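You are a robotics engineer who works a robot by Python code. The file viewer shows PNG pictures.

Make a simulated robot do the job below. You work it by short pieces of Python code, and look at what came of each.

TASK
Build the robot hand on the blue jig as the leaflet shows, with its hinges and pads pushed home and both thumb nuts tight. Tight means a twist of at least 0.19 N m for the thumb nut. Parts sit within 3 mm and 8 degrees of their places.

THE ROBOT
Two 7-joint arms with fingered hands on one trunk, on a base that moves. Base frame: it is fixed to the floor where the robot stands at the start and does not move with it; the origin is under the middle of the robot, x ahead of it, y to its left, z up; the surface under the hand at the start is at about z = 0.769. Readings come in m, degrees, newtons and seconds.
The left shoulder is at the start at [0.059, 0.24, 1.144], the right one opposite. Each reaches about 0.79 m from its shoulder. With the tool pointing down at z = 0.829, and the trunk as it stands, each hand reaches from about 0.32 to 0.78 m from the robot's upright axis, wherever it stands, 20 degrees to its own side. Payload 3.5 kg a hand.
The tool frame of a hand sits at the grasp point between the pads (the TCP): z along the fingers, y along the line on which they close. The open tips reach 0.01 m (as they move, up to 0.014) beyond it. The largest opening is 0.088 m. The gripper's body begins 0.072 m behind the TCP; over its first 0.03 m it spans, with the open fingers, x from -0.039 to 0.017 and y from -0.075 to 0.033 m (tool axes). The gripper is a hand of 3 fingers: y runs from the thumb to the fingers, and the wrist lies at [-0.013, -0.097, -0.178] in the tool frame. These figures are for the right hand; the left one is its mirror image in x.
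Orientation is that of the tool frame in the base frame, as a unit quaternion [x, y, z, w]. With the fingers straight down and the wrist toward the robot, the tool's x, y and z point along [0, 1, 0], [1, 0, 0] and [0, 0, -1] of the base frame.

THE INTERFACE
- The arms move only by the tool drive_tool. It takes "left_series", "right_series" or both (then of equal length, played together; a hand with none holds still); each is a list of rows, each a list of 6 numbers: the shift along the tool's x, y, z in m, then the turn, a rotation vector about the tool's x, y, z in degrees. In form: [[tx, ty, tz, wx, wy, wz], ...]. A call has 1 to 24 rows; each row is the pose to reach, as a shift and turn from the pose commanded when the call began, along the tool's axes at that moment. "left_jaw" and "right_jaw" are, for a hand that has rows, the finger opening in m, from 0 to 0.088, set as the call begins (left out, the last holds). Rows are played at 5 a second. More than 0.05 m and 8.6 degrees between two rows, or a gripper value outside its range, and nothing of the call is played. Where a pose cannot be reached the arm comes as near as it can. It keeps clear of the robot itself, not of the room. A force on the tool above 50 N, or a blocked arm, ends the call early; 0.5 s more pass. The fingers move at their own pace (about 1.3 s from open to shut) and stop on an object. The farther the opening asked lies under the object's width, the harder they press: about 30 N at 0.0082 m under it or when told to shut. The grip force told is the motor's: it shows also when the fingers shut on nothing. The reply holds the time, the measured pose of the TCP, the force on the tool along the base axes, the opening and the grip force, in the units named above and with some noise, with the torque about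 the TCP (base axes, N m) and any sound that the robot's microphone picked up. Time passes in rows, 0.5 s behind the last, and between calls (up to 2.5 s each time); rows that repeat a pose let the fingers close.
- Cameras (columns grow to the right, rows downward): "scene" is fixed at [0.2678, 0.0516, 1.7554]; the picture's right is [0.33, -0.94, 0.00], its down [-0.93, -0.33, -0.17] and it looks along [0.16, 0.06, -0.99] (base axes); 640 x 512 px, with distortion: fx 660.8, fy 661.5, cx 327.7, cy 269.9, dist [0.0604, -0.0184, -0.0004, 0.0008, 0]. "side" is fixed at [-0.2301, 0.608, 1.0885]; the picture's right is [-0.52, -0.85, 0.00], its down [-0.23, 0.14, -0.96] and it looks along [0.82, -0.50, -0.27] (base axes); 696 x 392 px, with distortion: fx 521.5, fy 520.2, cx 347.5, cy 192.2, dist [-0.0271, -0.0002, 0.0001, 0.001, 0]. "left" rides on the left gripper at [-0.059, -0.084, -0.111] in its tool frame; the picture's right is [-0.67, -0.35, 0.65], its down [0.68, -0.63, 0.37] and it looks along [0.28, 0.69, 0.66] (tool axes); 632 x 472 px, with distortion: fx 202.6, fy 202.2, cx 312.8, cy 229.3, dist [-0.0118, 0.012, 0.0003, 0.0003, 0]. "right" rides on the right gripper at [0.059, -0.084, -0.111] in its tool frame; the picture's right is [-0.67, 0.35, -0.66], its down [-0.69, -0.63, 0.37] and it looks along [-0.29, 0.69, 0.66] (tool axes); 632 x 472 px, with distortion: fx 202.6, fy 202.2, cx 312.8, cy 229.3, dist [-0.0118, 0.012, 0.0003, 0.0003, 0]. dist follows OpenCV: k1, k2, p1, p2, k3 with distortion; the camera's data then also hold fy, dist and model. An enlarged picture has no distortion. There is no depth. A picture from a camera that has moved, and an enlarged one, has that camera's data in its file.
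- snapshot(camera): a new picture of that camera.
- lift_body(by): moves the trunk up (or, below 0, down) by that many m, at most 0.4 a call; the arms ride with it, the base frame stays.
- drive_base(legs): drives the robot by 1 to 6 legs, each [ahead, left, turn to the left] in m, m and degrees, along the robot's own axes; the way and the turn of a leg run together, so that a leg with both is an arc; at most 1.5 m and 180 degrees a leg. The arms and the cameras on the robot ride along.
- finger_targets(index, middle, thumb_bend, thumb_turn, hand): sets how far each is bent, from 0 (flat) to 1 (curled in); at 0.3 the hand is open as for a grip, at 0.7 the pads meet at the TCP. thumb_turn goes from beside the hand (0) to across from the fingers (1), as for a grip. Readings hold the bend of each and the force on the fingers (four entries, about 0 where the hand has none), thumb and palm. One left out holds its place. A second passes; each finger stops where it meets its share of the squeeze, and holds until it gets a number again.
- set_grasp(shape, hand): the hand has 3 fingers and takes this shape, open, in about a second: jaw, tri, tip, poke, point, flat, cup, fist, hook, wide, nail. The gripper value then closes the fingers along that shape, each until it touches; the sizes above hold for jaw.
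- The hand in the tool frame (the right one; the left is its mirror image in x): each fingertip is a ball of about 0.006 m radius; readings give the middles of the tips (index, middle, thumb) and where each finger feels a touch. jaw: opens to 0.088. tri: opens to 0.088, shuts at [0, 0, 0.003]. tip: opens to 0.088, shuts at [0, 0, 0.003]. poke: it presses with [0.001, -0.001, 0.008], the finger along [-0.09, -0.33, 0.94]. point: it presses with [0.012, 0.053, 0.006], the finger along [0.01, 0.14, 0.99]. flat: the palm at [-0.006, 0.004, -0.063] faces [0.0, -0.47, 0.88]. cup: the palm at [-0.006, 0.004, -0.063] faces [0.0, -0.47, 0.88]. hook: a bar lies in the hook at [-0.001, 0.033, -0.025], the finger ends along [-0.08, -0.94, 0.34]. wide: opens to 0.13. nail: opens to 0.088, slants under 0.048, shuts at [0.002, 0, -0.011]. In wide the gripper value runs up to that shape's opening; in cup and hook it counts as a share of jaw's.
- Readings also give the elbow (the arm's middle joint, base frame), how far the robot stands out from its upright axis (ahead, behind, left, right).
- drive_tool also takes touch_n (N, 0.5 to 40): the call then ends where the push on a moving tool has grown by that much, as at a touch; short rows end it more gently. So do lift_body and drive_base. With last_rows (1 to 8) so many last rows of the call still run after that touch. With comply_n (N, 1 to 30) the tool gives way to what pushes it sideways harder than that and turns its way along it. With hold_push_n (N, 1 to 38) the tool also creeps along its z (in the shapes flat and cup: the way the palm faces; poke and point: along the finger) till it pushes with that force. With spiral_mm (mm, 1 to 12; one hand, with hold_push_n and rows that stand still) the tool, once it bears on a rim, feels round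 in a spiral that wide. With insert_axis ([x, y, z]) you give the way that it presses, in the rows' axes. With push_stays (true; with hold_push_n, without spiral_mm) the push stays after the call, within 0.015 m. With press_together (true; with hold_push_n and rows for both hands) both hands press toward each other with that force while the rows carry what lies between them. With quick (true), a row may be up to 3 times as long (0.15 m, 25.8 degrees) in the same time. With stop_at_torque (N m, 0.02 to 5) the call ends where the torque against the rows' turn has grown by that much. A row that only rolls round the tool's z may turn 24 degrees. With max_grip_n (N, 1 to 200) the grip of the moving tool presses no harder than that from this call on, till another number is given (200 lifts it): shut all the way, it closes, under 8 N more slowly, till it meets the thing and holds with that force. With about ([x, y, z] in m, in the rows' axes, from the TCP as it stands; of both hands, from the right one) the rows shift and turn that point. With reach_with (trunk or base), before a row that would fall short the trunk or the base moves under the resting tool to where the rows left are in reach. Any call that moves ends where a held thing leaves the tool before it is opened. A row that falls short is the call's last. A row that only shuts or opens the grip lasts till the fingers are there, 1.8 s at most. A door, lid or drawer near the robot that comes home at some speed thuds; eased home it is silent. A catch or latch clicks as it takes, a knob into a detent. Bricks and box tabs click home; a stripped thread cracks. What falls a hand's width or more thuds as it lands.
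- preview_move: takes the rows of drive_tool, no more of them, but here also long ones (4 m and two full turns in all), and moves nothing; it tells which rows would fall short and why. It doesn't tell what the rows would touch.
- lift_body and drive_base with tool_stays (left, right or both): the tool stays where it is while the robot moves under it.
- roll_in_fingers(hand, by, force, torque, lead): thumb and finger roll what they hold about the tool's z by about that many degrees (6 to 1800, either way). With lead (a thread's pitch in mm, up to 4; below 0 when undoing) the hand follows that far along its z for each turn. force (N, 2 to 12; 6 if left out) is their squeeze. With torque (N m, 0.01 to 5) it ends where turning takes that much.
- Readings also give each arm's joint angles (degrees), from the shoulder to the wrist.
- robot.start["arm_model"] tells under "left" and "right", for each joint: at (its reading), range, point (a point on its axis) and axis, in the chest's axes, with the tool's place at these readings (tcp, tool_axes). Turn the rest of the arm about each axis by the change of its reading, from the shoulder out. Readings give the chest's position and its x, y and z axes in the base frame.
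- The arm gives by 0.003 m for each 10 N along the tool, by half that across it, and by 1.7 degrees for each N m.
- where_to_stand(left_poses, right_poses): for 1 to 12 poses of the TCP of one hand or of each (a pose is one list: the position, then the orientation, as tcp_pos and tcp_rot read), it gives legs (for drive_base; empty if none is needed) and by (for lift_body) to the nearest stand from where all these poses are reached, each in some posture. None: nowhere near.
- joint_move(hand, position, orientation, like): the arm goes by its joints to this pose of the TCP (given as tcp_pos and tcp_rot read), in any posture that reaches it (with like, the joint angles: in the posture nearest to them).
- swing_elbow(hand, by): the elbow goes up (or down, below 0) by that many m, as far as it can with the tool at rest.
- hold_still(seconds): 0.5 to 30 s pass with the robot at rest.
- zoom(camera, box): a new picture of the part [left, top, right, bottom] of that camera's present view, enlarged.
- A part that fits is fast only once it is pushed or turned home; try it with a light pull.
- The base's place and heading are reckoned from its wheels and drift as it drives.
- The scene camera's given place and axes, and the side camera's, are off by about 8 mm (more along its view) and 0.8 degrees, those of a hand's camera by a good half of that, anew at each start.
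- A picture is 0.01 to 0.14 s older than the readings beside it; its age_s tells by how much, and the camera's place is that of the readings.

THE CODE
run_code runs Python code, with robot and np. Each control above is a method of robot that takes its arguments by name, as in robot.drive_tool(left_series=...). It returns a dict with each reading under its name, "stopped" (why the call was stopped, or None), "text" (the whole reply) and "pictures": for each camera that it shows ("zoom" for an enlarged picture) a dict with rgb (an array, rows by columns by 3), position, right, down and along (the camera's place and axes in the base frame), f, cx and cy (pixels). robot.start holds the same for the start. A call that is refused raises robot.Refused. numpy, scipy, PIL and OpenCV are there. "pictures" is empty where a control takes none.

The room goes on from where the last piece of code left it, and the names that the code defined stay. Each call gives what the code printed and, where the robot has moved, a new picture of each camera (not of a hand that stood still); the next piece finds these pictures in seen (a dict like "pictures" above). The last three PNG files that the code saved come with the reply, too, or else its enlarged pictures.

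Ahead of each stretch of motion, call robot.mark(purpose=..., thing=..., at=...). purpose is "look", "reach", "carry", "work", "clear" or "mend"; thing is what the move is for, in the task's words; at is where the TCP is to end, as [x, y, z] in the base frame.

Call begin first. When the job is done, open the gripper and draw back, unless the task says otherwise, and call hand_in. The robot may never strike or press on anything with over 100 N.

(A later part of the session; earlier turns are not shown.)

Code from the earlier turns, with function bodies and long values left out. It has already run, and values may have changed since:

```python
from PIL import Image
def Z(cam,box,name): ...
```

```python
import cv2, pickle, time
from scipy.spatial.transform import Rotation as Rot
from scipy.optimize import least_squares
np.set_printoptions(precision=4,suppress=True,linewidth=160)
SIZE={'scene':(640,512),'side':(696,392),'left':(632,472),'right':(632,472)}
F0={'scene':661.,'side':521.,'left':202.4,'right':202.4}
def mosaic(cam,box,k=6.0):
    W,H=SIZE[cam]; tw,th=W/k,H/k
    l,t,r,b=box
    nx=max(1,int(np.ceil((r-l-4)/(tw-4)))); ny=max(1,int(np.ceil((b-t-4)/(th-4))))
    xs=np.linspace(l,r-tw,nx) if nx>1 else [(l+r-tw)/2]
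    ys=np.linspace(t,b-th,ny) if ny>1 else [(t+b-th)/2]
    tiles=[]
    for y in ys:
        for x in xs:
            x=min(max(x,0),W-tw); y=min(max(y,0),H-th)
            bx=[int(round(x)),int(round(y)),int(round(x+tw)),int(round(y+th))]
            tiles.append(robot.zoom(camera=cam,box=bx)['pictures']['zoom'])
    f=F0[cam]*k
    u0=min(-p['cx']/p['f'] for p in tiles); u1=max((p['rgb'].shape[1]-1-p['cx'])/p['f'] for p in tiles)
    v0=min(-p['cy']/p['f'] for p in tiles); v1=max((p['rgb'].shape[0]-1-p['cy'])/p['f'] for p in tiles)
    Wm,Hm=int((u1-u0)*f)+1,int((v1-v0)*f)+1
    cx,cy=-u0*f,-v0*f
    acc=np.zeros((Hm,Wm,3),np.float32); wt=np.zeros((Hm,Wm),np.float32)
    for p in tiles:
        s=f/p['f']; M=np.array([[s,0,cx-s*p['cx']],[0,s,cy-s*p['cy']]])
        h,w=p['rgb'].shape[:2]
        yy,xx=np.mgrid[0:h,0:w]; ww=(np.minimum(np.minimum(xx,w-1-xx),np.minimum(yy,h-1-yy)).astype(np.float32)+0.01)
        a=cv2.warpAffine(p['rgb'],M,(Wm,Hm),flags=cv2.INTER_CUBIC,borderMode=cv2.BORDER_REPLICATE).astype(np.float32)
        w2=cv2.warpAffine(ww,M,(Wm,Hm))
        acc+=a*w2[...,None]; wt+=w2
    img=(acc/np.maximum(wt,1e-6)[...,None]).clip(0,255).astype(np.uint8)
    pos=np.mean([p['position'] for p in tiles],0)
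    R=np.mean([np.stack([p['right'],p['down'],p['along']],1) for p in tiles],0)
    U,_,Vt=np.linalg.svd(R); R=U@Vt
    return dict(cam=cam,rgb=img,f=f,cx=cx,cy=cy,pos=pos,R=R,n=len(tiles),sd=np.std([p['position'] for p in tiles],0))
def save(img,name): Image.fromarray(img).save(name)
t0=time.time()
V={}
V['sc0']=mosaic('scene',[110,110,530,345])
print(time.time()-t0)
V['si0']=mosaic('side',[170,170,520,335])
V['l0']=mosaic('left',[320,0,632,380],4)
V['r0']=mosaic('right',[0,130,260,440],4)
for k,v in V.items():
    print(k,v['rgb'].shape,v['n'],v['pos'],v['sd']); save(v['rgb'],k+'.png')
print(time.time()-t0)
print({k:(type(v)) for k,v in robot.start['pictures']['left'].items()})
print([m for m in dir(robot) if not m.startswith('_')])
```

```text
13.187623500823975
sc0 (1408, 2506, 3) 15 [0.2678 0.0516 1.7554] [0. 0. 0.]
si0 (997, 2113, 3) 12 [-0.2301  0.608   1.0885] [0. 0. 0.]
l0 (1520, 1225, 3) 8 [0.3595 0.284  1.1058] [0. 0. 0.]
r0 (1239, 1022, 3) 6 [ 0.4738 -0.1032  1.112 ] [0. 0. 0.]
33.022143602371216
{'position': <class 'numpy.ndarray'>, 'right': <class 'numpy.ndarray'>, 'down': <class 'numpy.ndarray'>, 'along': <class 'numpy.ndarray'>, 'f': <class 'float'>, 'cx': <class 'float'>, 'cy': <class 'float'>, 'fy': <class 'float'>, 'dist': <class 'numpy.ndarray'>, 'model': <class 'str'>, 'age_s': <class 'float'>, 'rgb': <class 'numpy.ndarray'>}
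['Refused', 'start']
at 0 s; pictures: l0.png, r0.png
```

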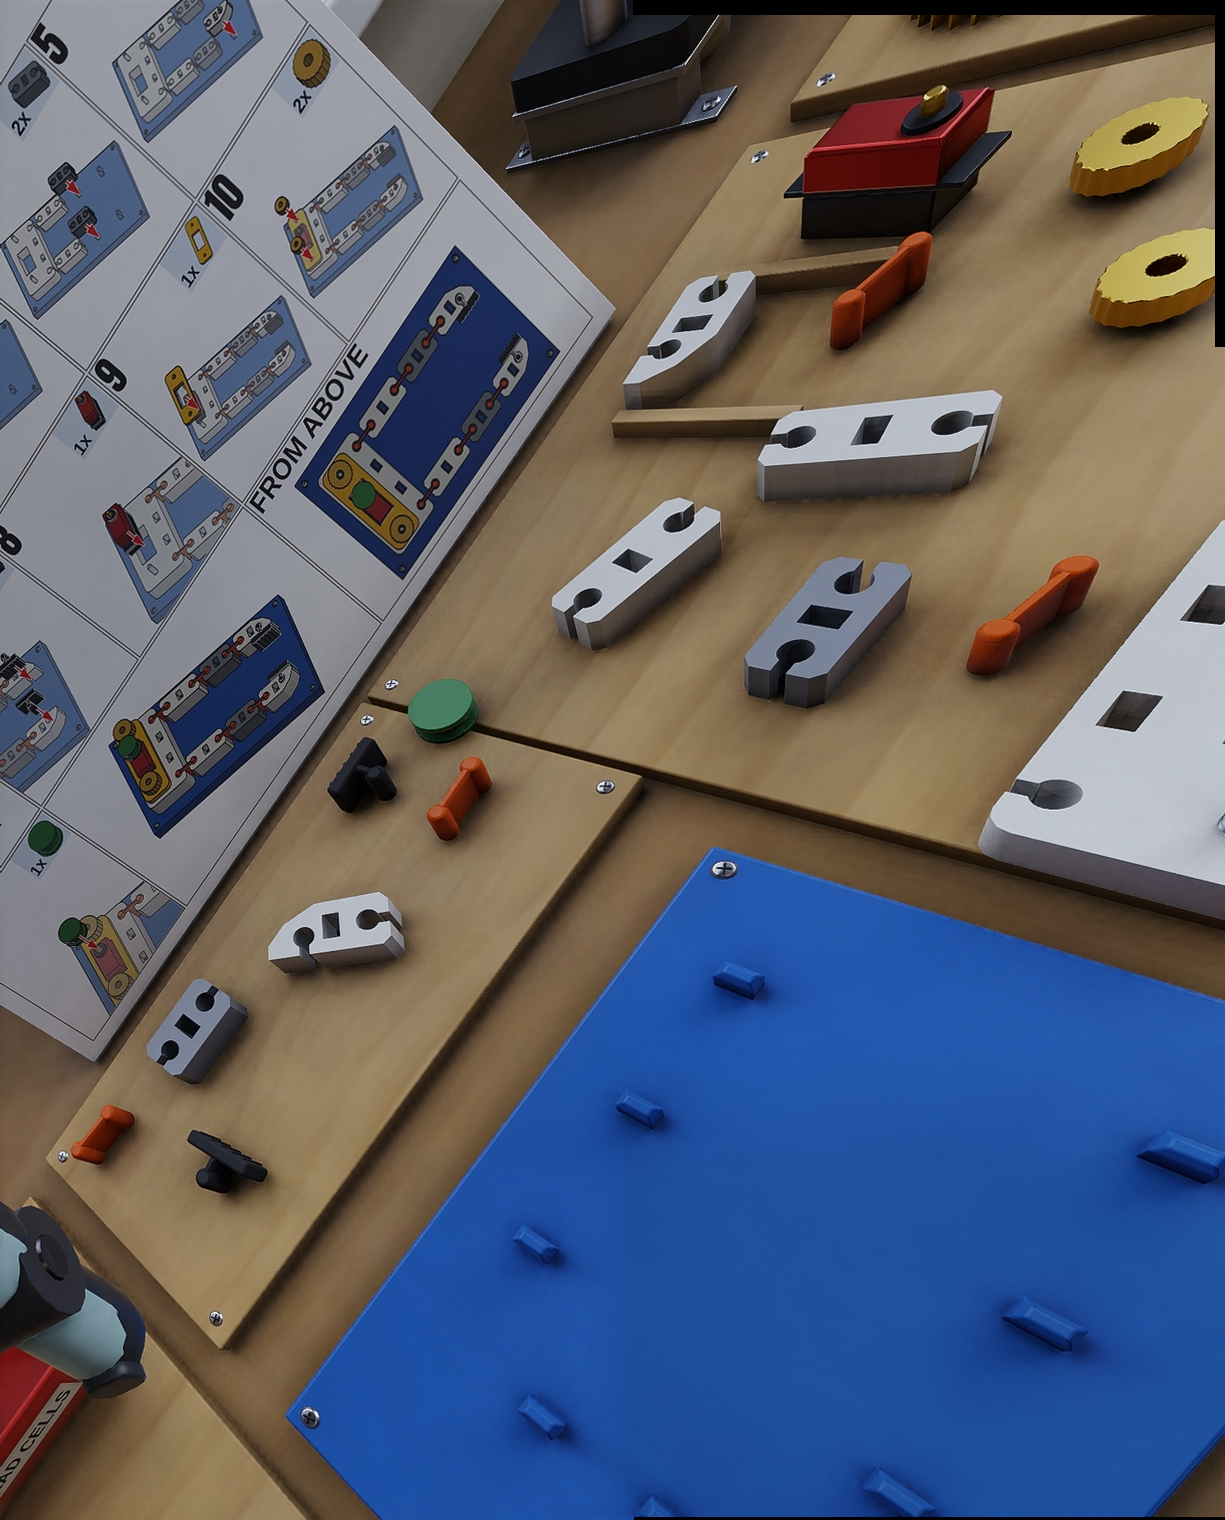

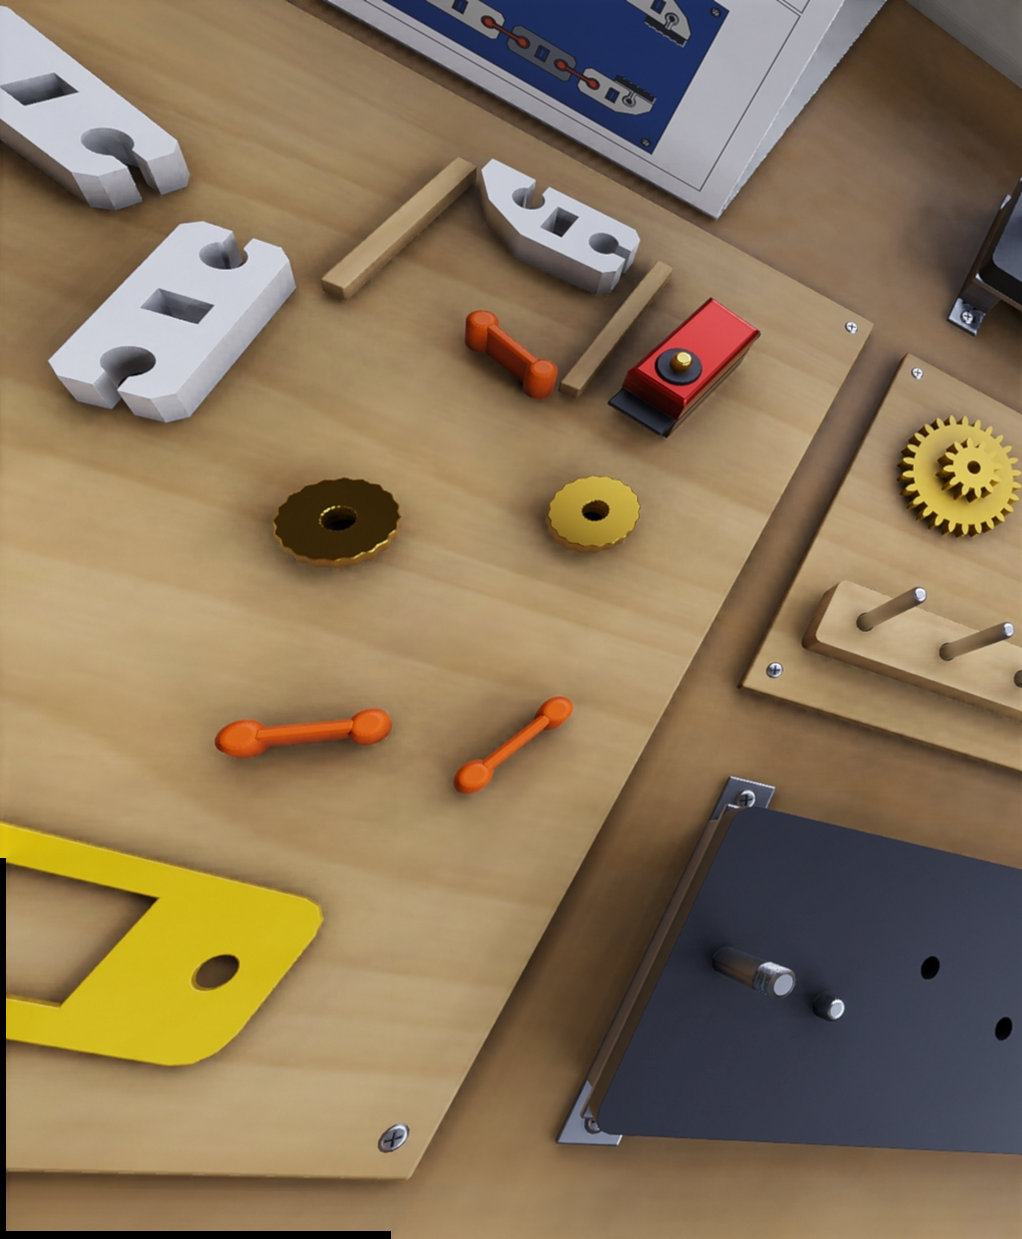

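View /workdir/runs/start0/sc0.png

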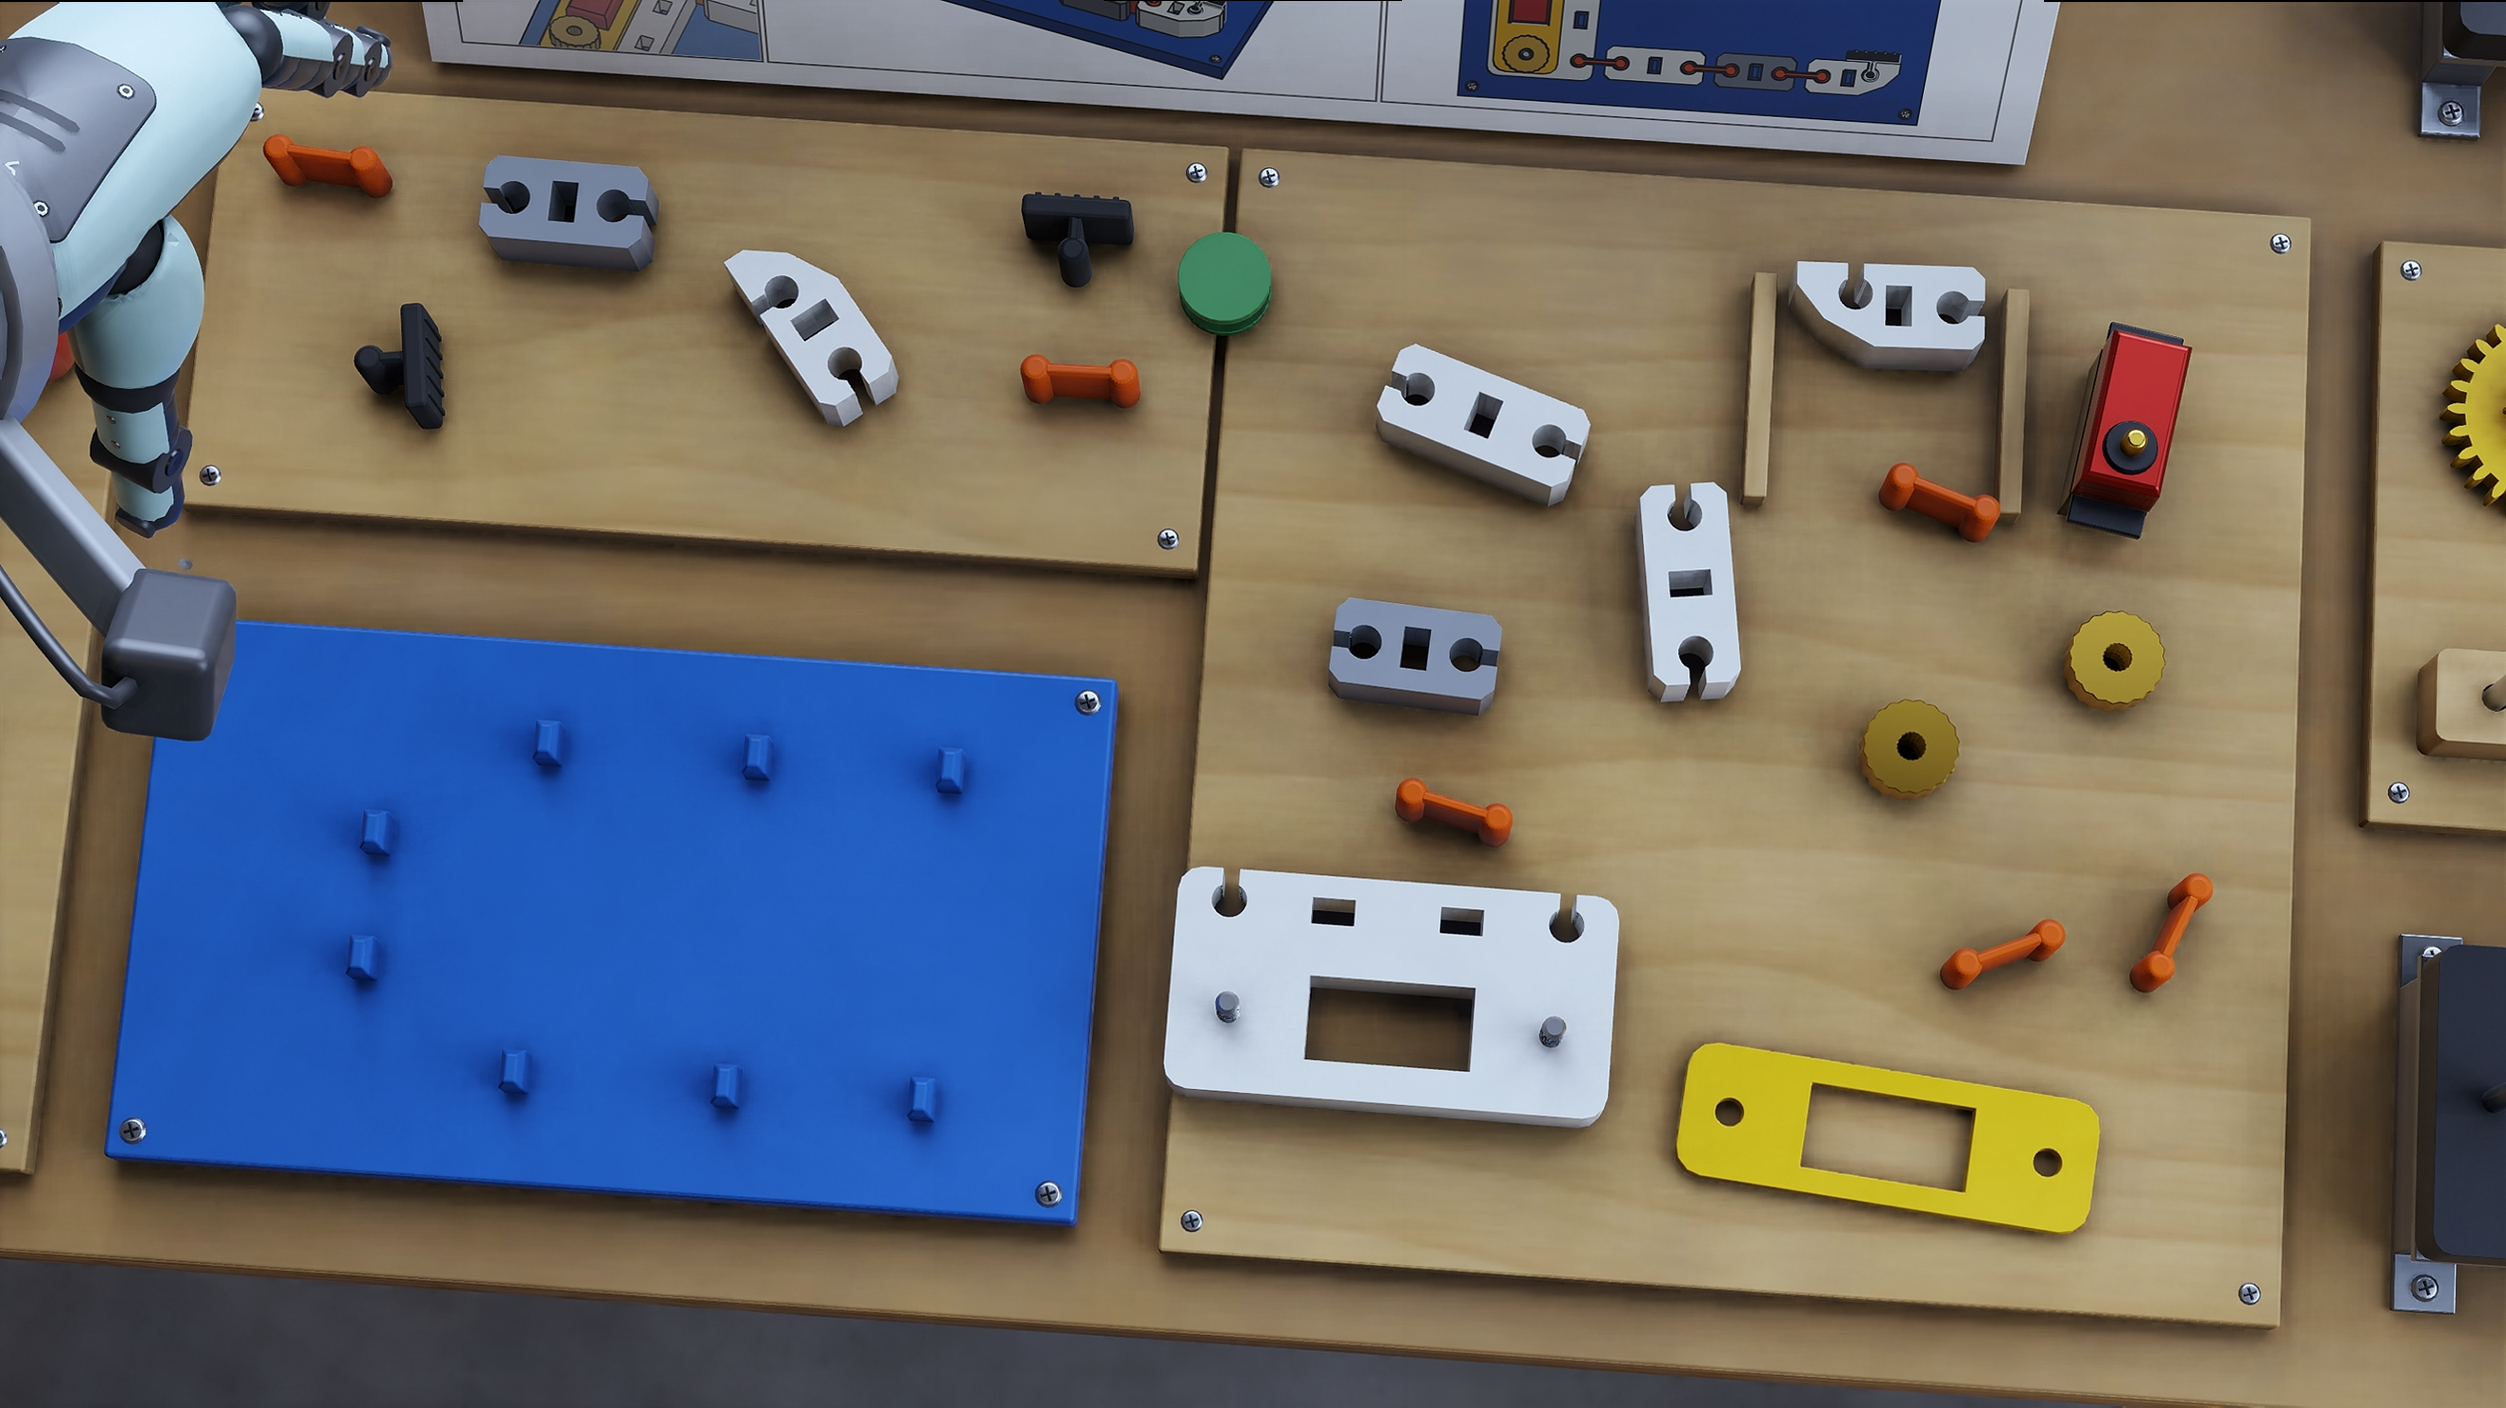

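View /workdir/runs/start0/si0.png

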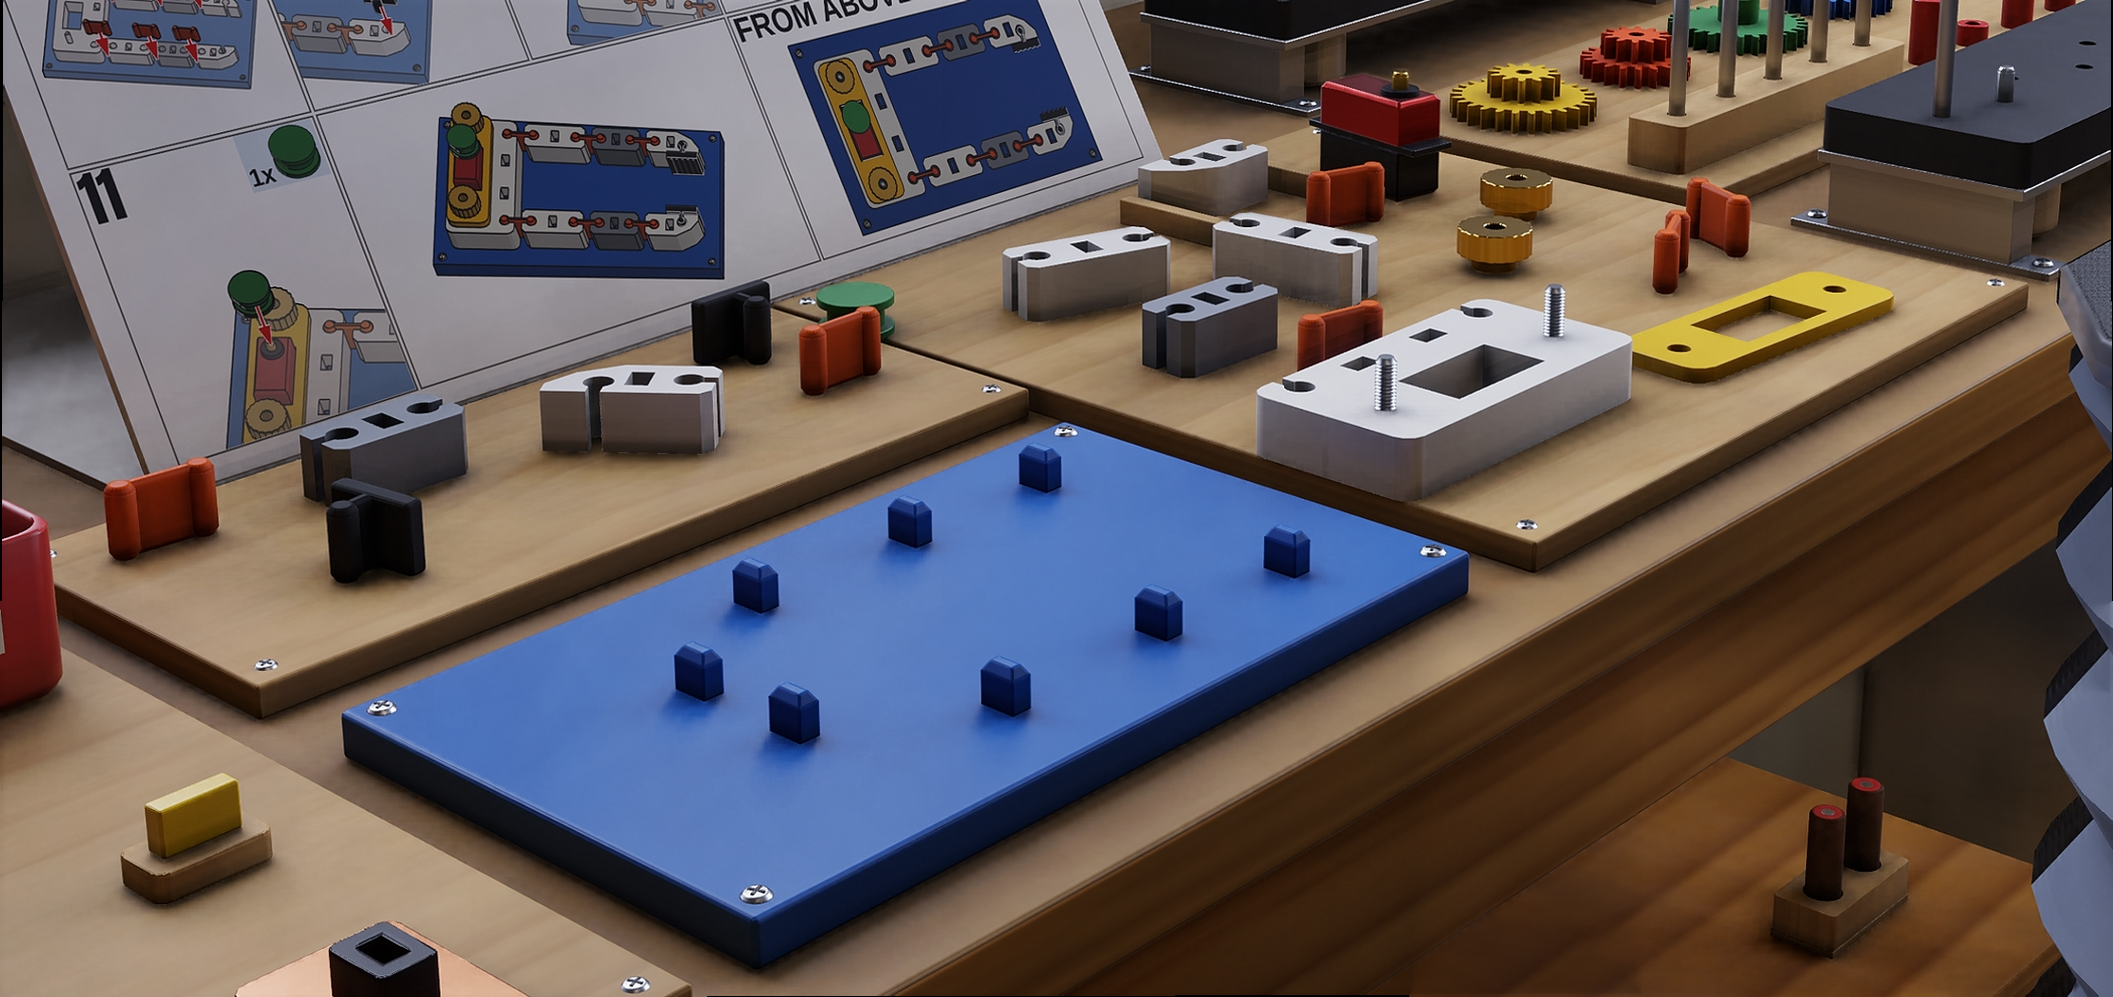

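```python
OBS={
'J1':dict(sc0=(1087,701),si0=(1066,430),l0=(724,869)),
'J2':dict(sc0=(1048,1193),si0=(1433,550)),
'J3':dict(sc0=(132,1130),si0=(756,891)),
'J4':dict(si0=(381,706),l0=(309,1417)),
'A1':dict(sc0=(1196,172),l0=(366,719)),
'A2':dict(sc0=(1168,538),si0=(991,388),l0=(605,787)),
'A3':dict(sc0=(209,474),si0=(266,663),l0=(216,1318)),
'B1':dict(sc0=(1269,176),si0=(807,300),l0=(391,684)),
'B2':dict(sc0=(2280,242),l0=(759,156),r0=(851,327)),
'B3':dict(sc0=(2249,1293),si0=(1995,282),r0=(393,1137)),
'B4':dict(sc0=(1191,1220),si0=(1526,524)),
'C1':dict(sc0=(2411,269),l0=(825,79),r0=(917,373)),
'C2':dict(sc0=(2398,792),r0=(775,670)),
'D1':dict(sc0=(2424,1287),si0=(2043,262)),
'D2':dict(sc0=(2451,112),l0=(711,103),r0=(967,317),si0=(1307,103)),
'N1':dict(sc0=(1911,746),si0=(1494,226),l0=(1166,265),r0=(338,517)),
'N2':dict(sc0=(2117,657),si0=(1516,177),l0=(1141,134),r0=(595,510)),
'Yh1':dict(sc0=(1729,1112),si0=(1679,348)),
'Yh2':dict(sc0=(2047,1162),si0=(1834,289),r0=(215,972)),
'St1':dict(sc0=(1227,1002),si0=(1386,357)),
'St2':dict(sc0=(1554,1026),si0=(1555,286)),
'Sp':dict(sc0=(1225,277),si0=(855,295),l0=(440,704)),
'W2':dict(sc0=(1690,583),si0=(1295,232),l0=(872,430),r0=(178,306)),
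'W1':dict(sc0=(1484,415),si0=(1086,246),l0=(631,560),r0=(38,89)),
'G1':dict(sc0=(1416,648),si0=(1210,298),l0=(826,616)),
'G2':dict(sc0=(563,202),si0=(384,420),l0=(188,1025)),
'T1':dict(sc0=(815,319),si0=(640,378),l0=(331,925)),
'T2':dict(sc0=(1898,305),si0=(1213,156),l0=(690,323),r0=(561,222)),
}
def proj(v,P):
    P=np.atleast_2d(P); q=(P-v['pos'])@v['R']
    return np.stack([v['cx']+v['f']*q[:,0]/q[:,2],v['cy']+v['f']*q[:,1]/q[:,2]],1)
def ray(v,uv):
    d=v['R']@np.array([(uv[0]-v['cx'])/v['f'],(uv[1]-v['cy'])/v['f'],1.0]); return d/np.linalg.norm(d)
def back(v,uv,z):
    d=ray(v,uv); return v['pos']+d*(z-v['pos'][2])/d[2]
def tri(obs,VV):
    A=np.zeros((3,3));b=np.zeros(3)
    for k,uv in obs.items():
        d=ray(VV[k],uv); M=np.eye(3)-np.outer(d,d); A+=M; b+=M@VV[k]['pos']
    return np.linalg.solve(A,b)
def corr(v,x):
    w=dict(v); w['pos']=v['pos']+v['R']@x[:3]; w['R']=v['R']@Rot.from_rotvec(x[3:6]).as_matrix(); return w
names=list(OBS); vk=['sc0','si0','l0','r0']
P0=np.array([tri(OBS[n],V) for n in names])
def res(x,verbose=False):
    VV={k:corr(V[k],x[6*i:6*i+6]) for i,k in enumerate(vk)}
    P=x[24:].reshape(-1,3); r=[]
    for n,p in zip(names,P):
        for k,uv in OBS[n].items():
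            e=proj(VV[k],p)[0]-uv; r+=list(e/0.8)
        if verbose: print(n,p,{k:np.round(proj(VV[k],p)[0]-uv,1).tolist() for k,uv in OBS[n].items()})
    for i,k in enumerate(vk):
        s=1 if i<2 else 0.55
        r+=list(x[6*i:6*i+3]/(np.array([.004,.004,.008])*s))+list(x[6*i+3:6*i+6]/np.radians(0.5*s))
    g=lambda L:np.array([P[names.index(n),2] for n in L])
    for L in (['J1','J2','J3','J4'],['A1','A2','A3','B1','B2','B3','B4','C1','C2'],['W1','W2','G1','G2','T1','T2']):
        z=g(L); r+=list((z-z.mean())/0.0001)
    return np.array(r)
s=least_squares(res,np.r_[np.zeros(24),P0.ravel()],x_scale=1e-3)
res(s.x,True)
for i,k in enumerate(vk): print(k,s.x[6*i:6*i+3]*1000,np.degrees(s.x[6*i+3:6*i+6]))
cov=np.linalg.inv(s.jac.T@s.jac); print(np.sqrt(np.diag(cov))[:30]*1000)
C={k:corr(V[k],s.x[6*i:6*i+6]) for i,k in enumerate(vk)}
LM=dict(zip(names,s.x[24:].reshape(-1,3)))
for a,b in [('J1','J2'),('J2','J3'),('J3','J4'),('J4','J1'),('B1','B2'),('B4','B3'),('A3','A2'),('St1','St2'),('Yh1','Yh2')]:
    d=LM[b]-LM[a]; print(a,b,np.linalg.norm(d),np.degrees(np.arctan2(d[1],d[0])))
```

```text
J1 [0.4657 0.1816 0.7723] {'sc0': [0.3, 0.5], 'si0': [-0.8, 0.3], 'l0': [0.1, -0.3]}
J2 [0.3439 0.1467 0.7722] {'sc0': [0.1, 0.5], 'si0': [-0.4, -0.4]}
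J3 [0.2806 0.3687 0.7723] {'sc0': [-0.1, -0.2], 'si0': [0.2, 0.2]}
J4 [0.4023 0.4039 0.7722] {'si0': [0.2, -0.1], 'l0': [-0.3, 0.1]}
A1 [0.6099 0.2049 0.769 ] {'sc0': [0.2, -0.3], 'l0': [0.5, 0.7]}
A2 [0.514  0.1776 0.769 ] {'sc0': [-0.3, 0.2], 'si0': [-0.1, -0.0], 'l0': [0.0, -0.5]}
A3 [0.4454 0.4171 0.769 ] {'sc0': [0.0, 0.2], 'si0': [0.0, 0.2], 'l0': [-0.3, -0.2]}
B1 [0.6153 0.1865 0.769 ] {'sc0': [0.0, 0.0], 'si0': [-0.1, 0.1], 'l0': [0.0, -0.0]}
B2 [ 0.6884 -0.0687  0.769 ] {'sc0': [0.1, 0.3], 'l0': [-0.2, 0.2], 'r0': [0.2, -0.1]}
B3 [ 0.4232 -0.1443  0.769 ] {'sc0': [-0.2, -0.5], 'si0': [0.0, 0.1], 'r0': [0.2, 0.5]}
B4 [0.35  0.111 0.769] {'sc0': [0.0, 0.2], 'si0': [-0.2, -0.2]}
C1 [ 0.6931 -0.1031  0.769 ] {'sc0': [-0.2, 0.0], 'l0': [0.1, -0.1], 'r0': [0.2, -0.2]}
C2 [ 0.5582 -0.1415  0.769 ] {'sc0': [0.2, 0.2], 'r0': [-0.2, -0.3]}
D1 [ 0.4403 -0.1865  0.7636] {'sc0': [0.0, 0.1], 'si0': [-0.2, -0.0]}
D2 [ 0.7408 -0.1011  0.7632] {'sc0': [0.0, -0.1], 'l0': [-0.5, 0.2], 'r0': [-0.3, 0.4], 'si0': [0.6, -0.4]}
N1 [ 0.5237 -0.0193  0.7828] {'sc0': [-0.5, -0.7], 'si0': [0.7, -0.0], 'l0': [0.0, 0.0], 'r0': [0.1, 0.3]}
N2 [ 0.5633 -0.0612  0.7827] {'sc0': [-0.5, 0.1], 'si0': [0.8, 0.4], 'l0': [-0.5, -0.6], 'r0': [0.1, -0.1]}
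Yh1 [ 0.4212 -0.0069  0.7736] {'sc0': [-0.1, -0.1], 'si0': [0.2, 0.0]}
Yh2 [ 0.4364 -0.086   0.7735] {'sc0': [0.1, 0.0], 'si0': [0.5, 0.0], 'r0': [-0.1, -0.4]}
St1 [0.4006 0.1192 0.8016] {'sc0': [-0.0, -0.1], 'si0': [0.1, 0.0]}
St2 [0.4221 0.0418 0.8018] {'sc0': [0.1, 0.3], 'si0': [-0.3, -0.0]}
Sp [0.5817 0.1864 0.7802] {'sc0': [-0.1, -0.3], 'si0': [0.6, 0.1], 'l0': [-0.3, 0.2]}
W2 [0.5436 0.0467 0.7867] {'sc0': [0.3, -0.0], 'si0': [-0.0, 0.2], 'l0': [-0.4, -0.4], 'r0': [-0.3, 0.1]}
W1 [0.5675 0.1109 0.7867] {'sc0': [-0.9, -0.4], 'si0': [0.6, 0.2], 'l0': [0.9, 0.5], 'r0': [0.6, -0.5]}
G1 [0.5039 0.1064 0.7867] {'sc0': [-0.0, 0.4], 'si0': [0.8, -0.1], 'l0': [-0.8, 0.0]}
G2 [0.5405 0.3527 0.7867] {'sc0': [0.3, -0.1], 'si0': [-0.1, -0.2], 'l0': [0.1, 0.7]}
T1 [0.5332 0.2804 0.7867] {'sc0': [-0.1, 0.1], 'si0': [-0.1, -0.2], 'l0': [0.0, -0.2]}
T2 [0.6315 0.0202 0.7867] {'sc0': [1.2, -0.1], 'si0': [-3.1, 0.0], 'l0': [2.0, 0.1], 'r0': [-0.7, 0.1]}
sc0 [-1.2984  2.8177 -6.9948] [ 0.0767 -0.0446 -0.5241]
si0 [ 1.1076 -0.1845 -6.6014] [-0.2129  0.0802  0.4136]
l0 [ 1.8016 -1.4303  2.3389] [-0.4732  0.4954 -0.1154]
r0 [-0.7132 -2.1113 -1.0505] [-0.3113  0.0033  0.3783]
[2.216  2.6034 3.884  2.6024 1.8963 2.4929 2.469  2.3964 4.3192 0.8269 2.492  0.9455 1.5919 1.6459 2.4287 1.988  2.2624 1.8353 1.7594 1.6999 2.6787 2.7199
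 2.5825 2.4844 2.3124 1.56   3.0685 2.0946 1.4956 3.0675]
J1 J2 0.12669077966384343 -164.0267019723837
J2 J3 0.23083477516849457 105.91680840158637
J3 J4 0.12667930370078337 16.13462759504654
J4 J1 0.23119145800343627 -74.08013672829395
B1 B2 0.26550465850120364 -74.01695556700287
B4 B3 0.26552490763949255 -74.016388580632
A3 A2 0.24918119964410612 -74.02316712061699
St1 St2 0.08034159476202943 -74.41085069822341
Yh1 Yh2 0.08050821716871398 -79.1299539282341
at 0 s; pictures: none, as the robot has not moved
```

```python
# map frame M (mm): origin jig centre, u along the jig (to the right), v away from the robot, w up; w=0 at base z 0.768
th0=np.radians(-74.02)
R_BM=Rot.from_euler('z',th0).as_matrix()
o=np.mean([LM[n] for n in ['J1','J2','J3','J4']],0); O_BM=np.array([o[0],o[1],0.768])
def toM(P): return (np.asarray(P)-O_BM)@R_BM*1000
def viewM(v):
    w=dict(v); w['pos']=toM(v['pos']); w['R']=R_BM.T@v['R']; return w
M={k:viewM(C[k]) for k in vk}
LMm={n:toM(p) for n,p in LM.items()}
for n,p in LMm.items(): print(n,np.round(p,1))
def ortho(v,c,half,z,res=0.1,ang=0,grid=5,lab=True):
    hw,hh=(half,half) if np.isscalar(half) else half
    nx,ny=int(2*hw/res),int(2*hh/res)
    a,b=np.meshgrid((np.arange(nx)-nx/2)*res,-(np.arange(ny)-ny/2)*res)
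    ca,sa=np.cos(np.radians(ang)),np.sin(np.radians(ang))
    P=np.stack([c[0]+ca*a-sa*b,c[1]+sa*a+ca*b,np.full_like(a,z)],-1).reshape(-1,3)
    uv=proj(v,P).reshape(ny,nx,2).astype(np.float32)
    img=cv2.remap(v['rgb'],uv[...,0],uv[...,1],cv2.INTER_CUBIC)
    if grid:
        ov=img.copy()
        for g in np.arange(-int(hw/grid),int(hw/grid)+1)*grid:
            x=int(round(nx/2+g/res)); cv2.line(ov,(x,0),(x,ny),(0,255,255) if g else (255,0,255),1)
            if lab and g%(2*grid)==0: cv2.putText(img,str(g),(x+2,12),0,0.4,(0,0,0),1);cv2.putText(ov,str(g),(x+2,12),0,0.4,(0,0,0),1)
        for g in np.arange(-int(hh/grid),int(hh/grid)+1)*grid:
            y=int(round(ny/2-g/res)); cv2.line(ov,(0,y),(nx,y),(0,255,255) if g else (255,0,255),1)
            if lab and g%(2*grid)==0: cv2.putText(img,str(g),(2,y-2),0,0.4,(0,0,0),1);cv2.putText(ov,str(g),(2,y-2),0,0.4,(0,0,0),1)
        img=cv2.addWeighted(img,0.7,ov,0.3,0)
    return img
def ang2(v,a,b,z):
    d=back(v,b,z)-back(v,a,z); return np.degrees(np.arctan2(d[1],d[0])),np.linalg.norm(d)
sc=M['sc0']; zt=LMm['W1'][2]
A0=dict(W1=ang2(sc,(1417,388),(1549,441),zt),W2=ang2(sc,(1695,653),(1684,514),zt),G1=ang2(sc,(1364,642),(1467,655),zt),G2=ang2(sc,(512,198),(613,206),zt),T1=ang2(sc,(845,364),(815,319),zt),T2=ang2(sc,(1953,307),(1898,305),zt))
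print(A0)
ims=[ortho(sc,LMm[n],(35,18),zt,0.1,A0[n][0]) for n in A0]
save(np.vstack([np.hstack(ims[0:2]),np.hstack(ims[2:4]),np.hstack(ims[4:6])]),'a.png')
pc=(LMm['St1']+LMm['St2'])/2; yc=(LMm['Yh1']+LMm['Yh2'])/2
save(np.vstack([ortho(sc,pc,(62,42),zt,0.1,-0.39),ortho(sc,yc,(62,24),yc[2],0.1,-5.11)]),'b.png')
save(ortho(sc,(0,0),(130,75),3,0.2,0,10),'c.png')
```

```text
J1 [115.5  63.2   4.3]
J2 [115.5 -63.5   4.2]
J3 [-115.3  -63.2    4.3]
J4 [-115.7   63.5    4.2]
A1 [132.8 208.3   1. ]
A2 [132.7 108.6   1. ]
A3 [-116.5  108.6    1. ]
B1 [152.  208.4   1. ]
B2 [417.5 208.4   1. ]
B3 [417.1 -67.4   1. ]
B4 [151.6 -67.4   1. ]
C1 [451.8 203.4   1. ]
C2 [451.6  63.3   1. ]
D1 [462.4 -62.5  -4.4]
D2 [463.  249.9  -4.8]
N1 [324.7  63.7  14.8]
N2 [375.8  90.2  14.7]
Yh1 [284.5 -31.4   5.6]
Yh2 [364.7 -38.6   5.5]
St1 [157.6 -16.5  33.6]
St2 [237.9 -17.1  33.8]
Sp [142.9 176.1  12.2]
W2 [266.6 101.1  18.7]
W1 [211.5 141.7  18.7]
G1 [198.3  79.3  18.7]
G2 [-28.4 182.2  18.7]
T1 [ 39.1 155.3  18.7]
T2 [316.3 178.2  18.7]
{'W1': (np.float64(-18.763931917776773), np.float64(36.41021078681236)), 'W2': (np.float64(97.37517787722149), np.float64(36.378128025340644)), 'G1': (np.float64(-3.4631267736455165), np.float64(26.23137357609096)), 'G2': (np.float64(-0.7962072970382387), np.float64(26.175807029798392)), 'T1': (np.float64(127.33976738665669), np.float64(14.380421680396626)), 'T2': (np.float64(-178.2375999610524), np.float64(14.107754977730787))}
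at 0 s; pictures: a.png, b.png, c.png
```

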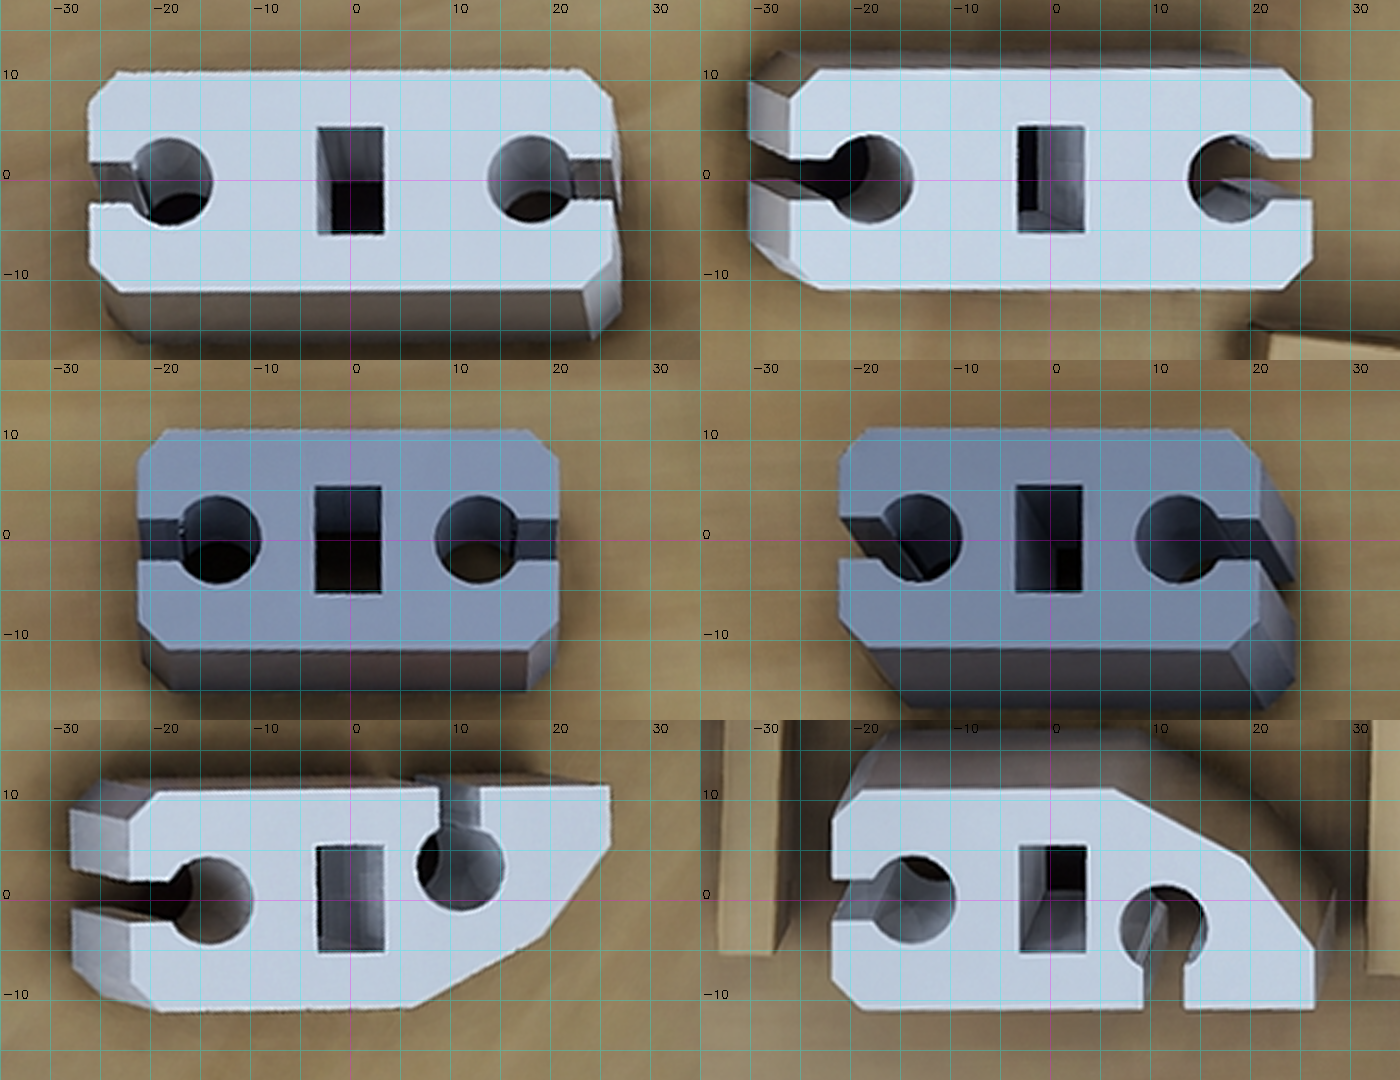

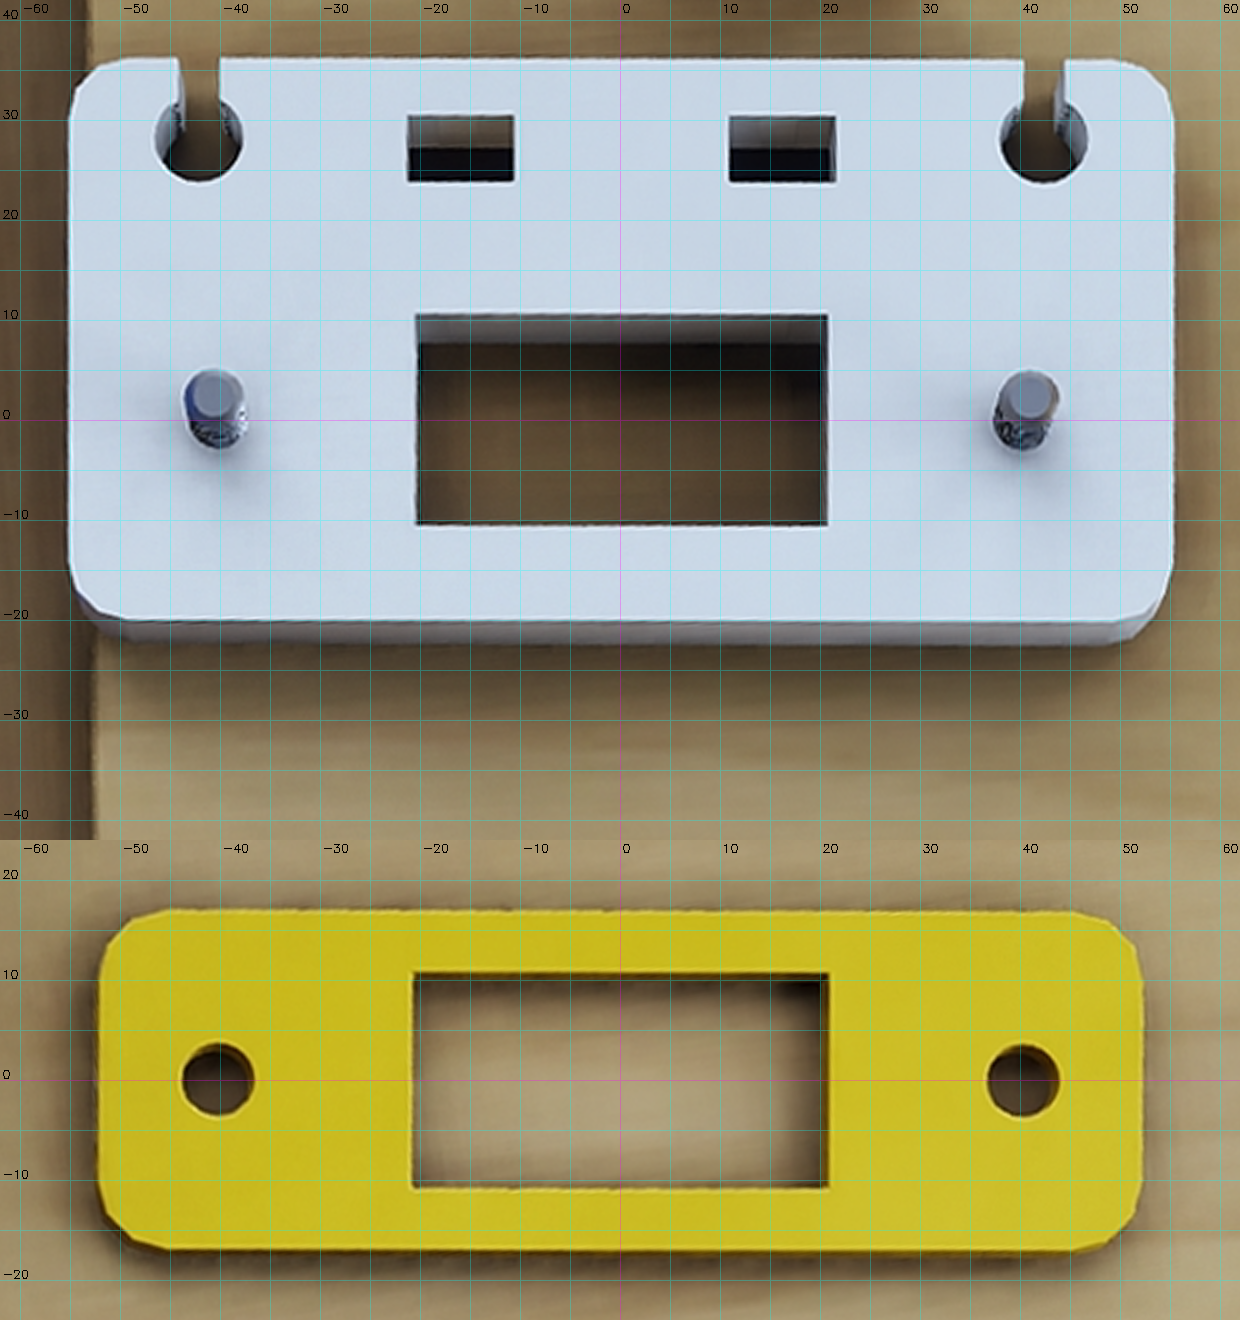

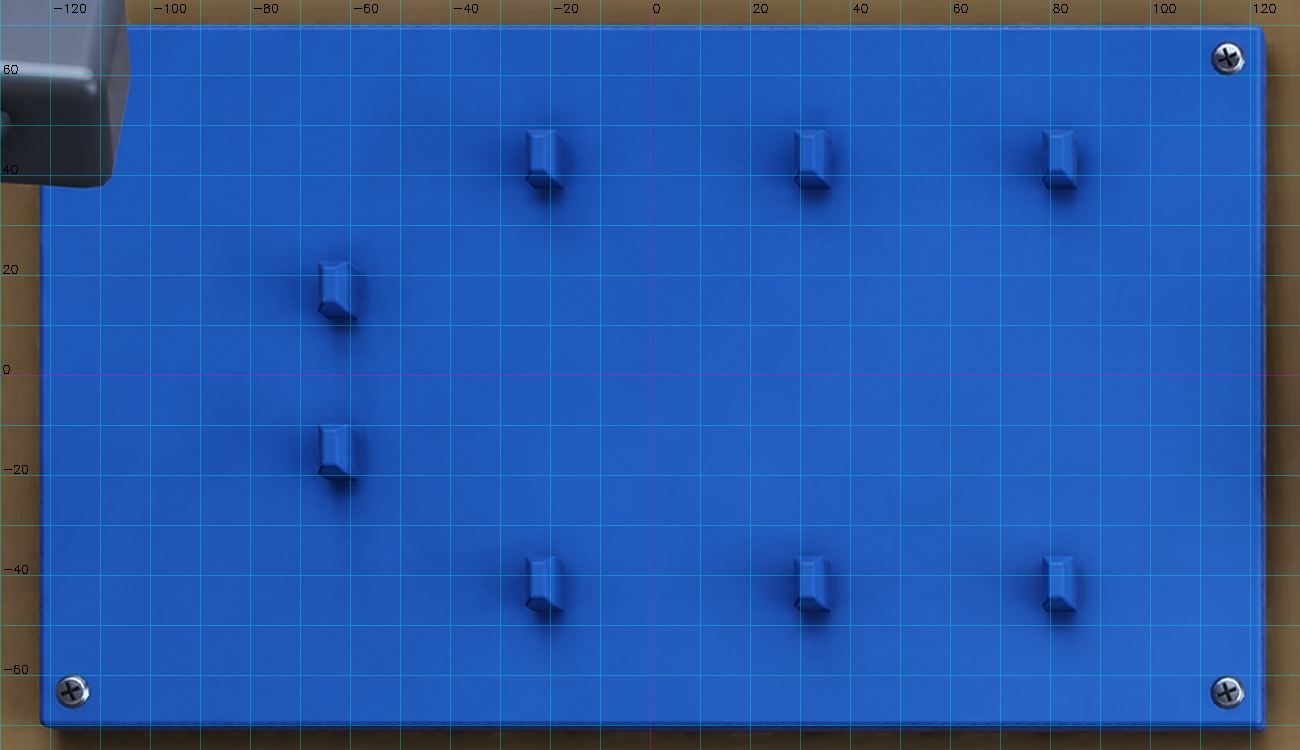

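```python
def crop(v,c,h,k):
    img=v['rgb'] if isinstance(v,dict) else v
    hw,hh=(h,h) if np.isscalar(h) else h
    Mx=np.array([[k,0,-k*(c[0]-hw)],[0,k,-k*(c[1]-hh)]],float)
    return cv2.warpAffine(img,Mx,(int(2*hw*k),int(2*hh*k)),flags=cv2.INTER_CUBIC)
def gam(img,g=0.6): return (255*(img/255.)**g).astype(np.uint8)
si=V['si0'];s0=V['sc0'];l0=V['l0'];r0=V['r0']
row1=np.hstack([crop(si,(160,508),75,3),gam(crop(si,(376,530),75,3),0.45),gam(crop(si,(735,322),75,3),0.45),crop(si,(850,330),75,3)])
row2=np.hstack([gam(crop(si,(1385,135),75,3),0.6),crop(si,(1500,220),75,3),crop(si,(755,587),37.5,6),crop(si,(1385,385),37.5,6)])
row3=np.hstack([gam(crop(s0,(1078,238),75,3),0.45),gam(crop(s0,(402,366),75,3),0.45),crop(s0,(1452,812),75,3),gam(crop(s0,(2125,430),112.5,2),0.6)])
save(np.vstack([row1,row2,row3]),'a.png')
row1=np.hstack([gam(crop(l0,(897,165),125,2),0.5),gam(crop(r0,(685,367),83.34,3),0.5),gam(crop(l0,(1030,615),83.34,3),0.7)])
row2=np.hstack([gam(crop(l0,(363,775),50,5),0.45),gam(crop(l0,(228,1160),50,5),0.45),gam(crop(l0,(443,710),50,5),0.7)])
save(np.vstack([row1,row2]),'b.png')
zl=mosaic('scene',[165,0,460,135]); V['leaf']=zl
save(gam(zl['rgb'],0.8),'c.png')
```

```text
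at 0 s; pictures: a.png, b.png, c.png
```

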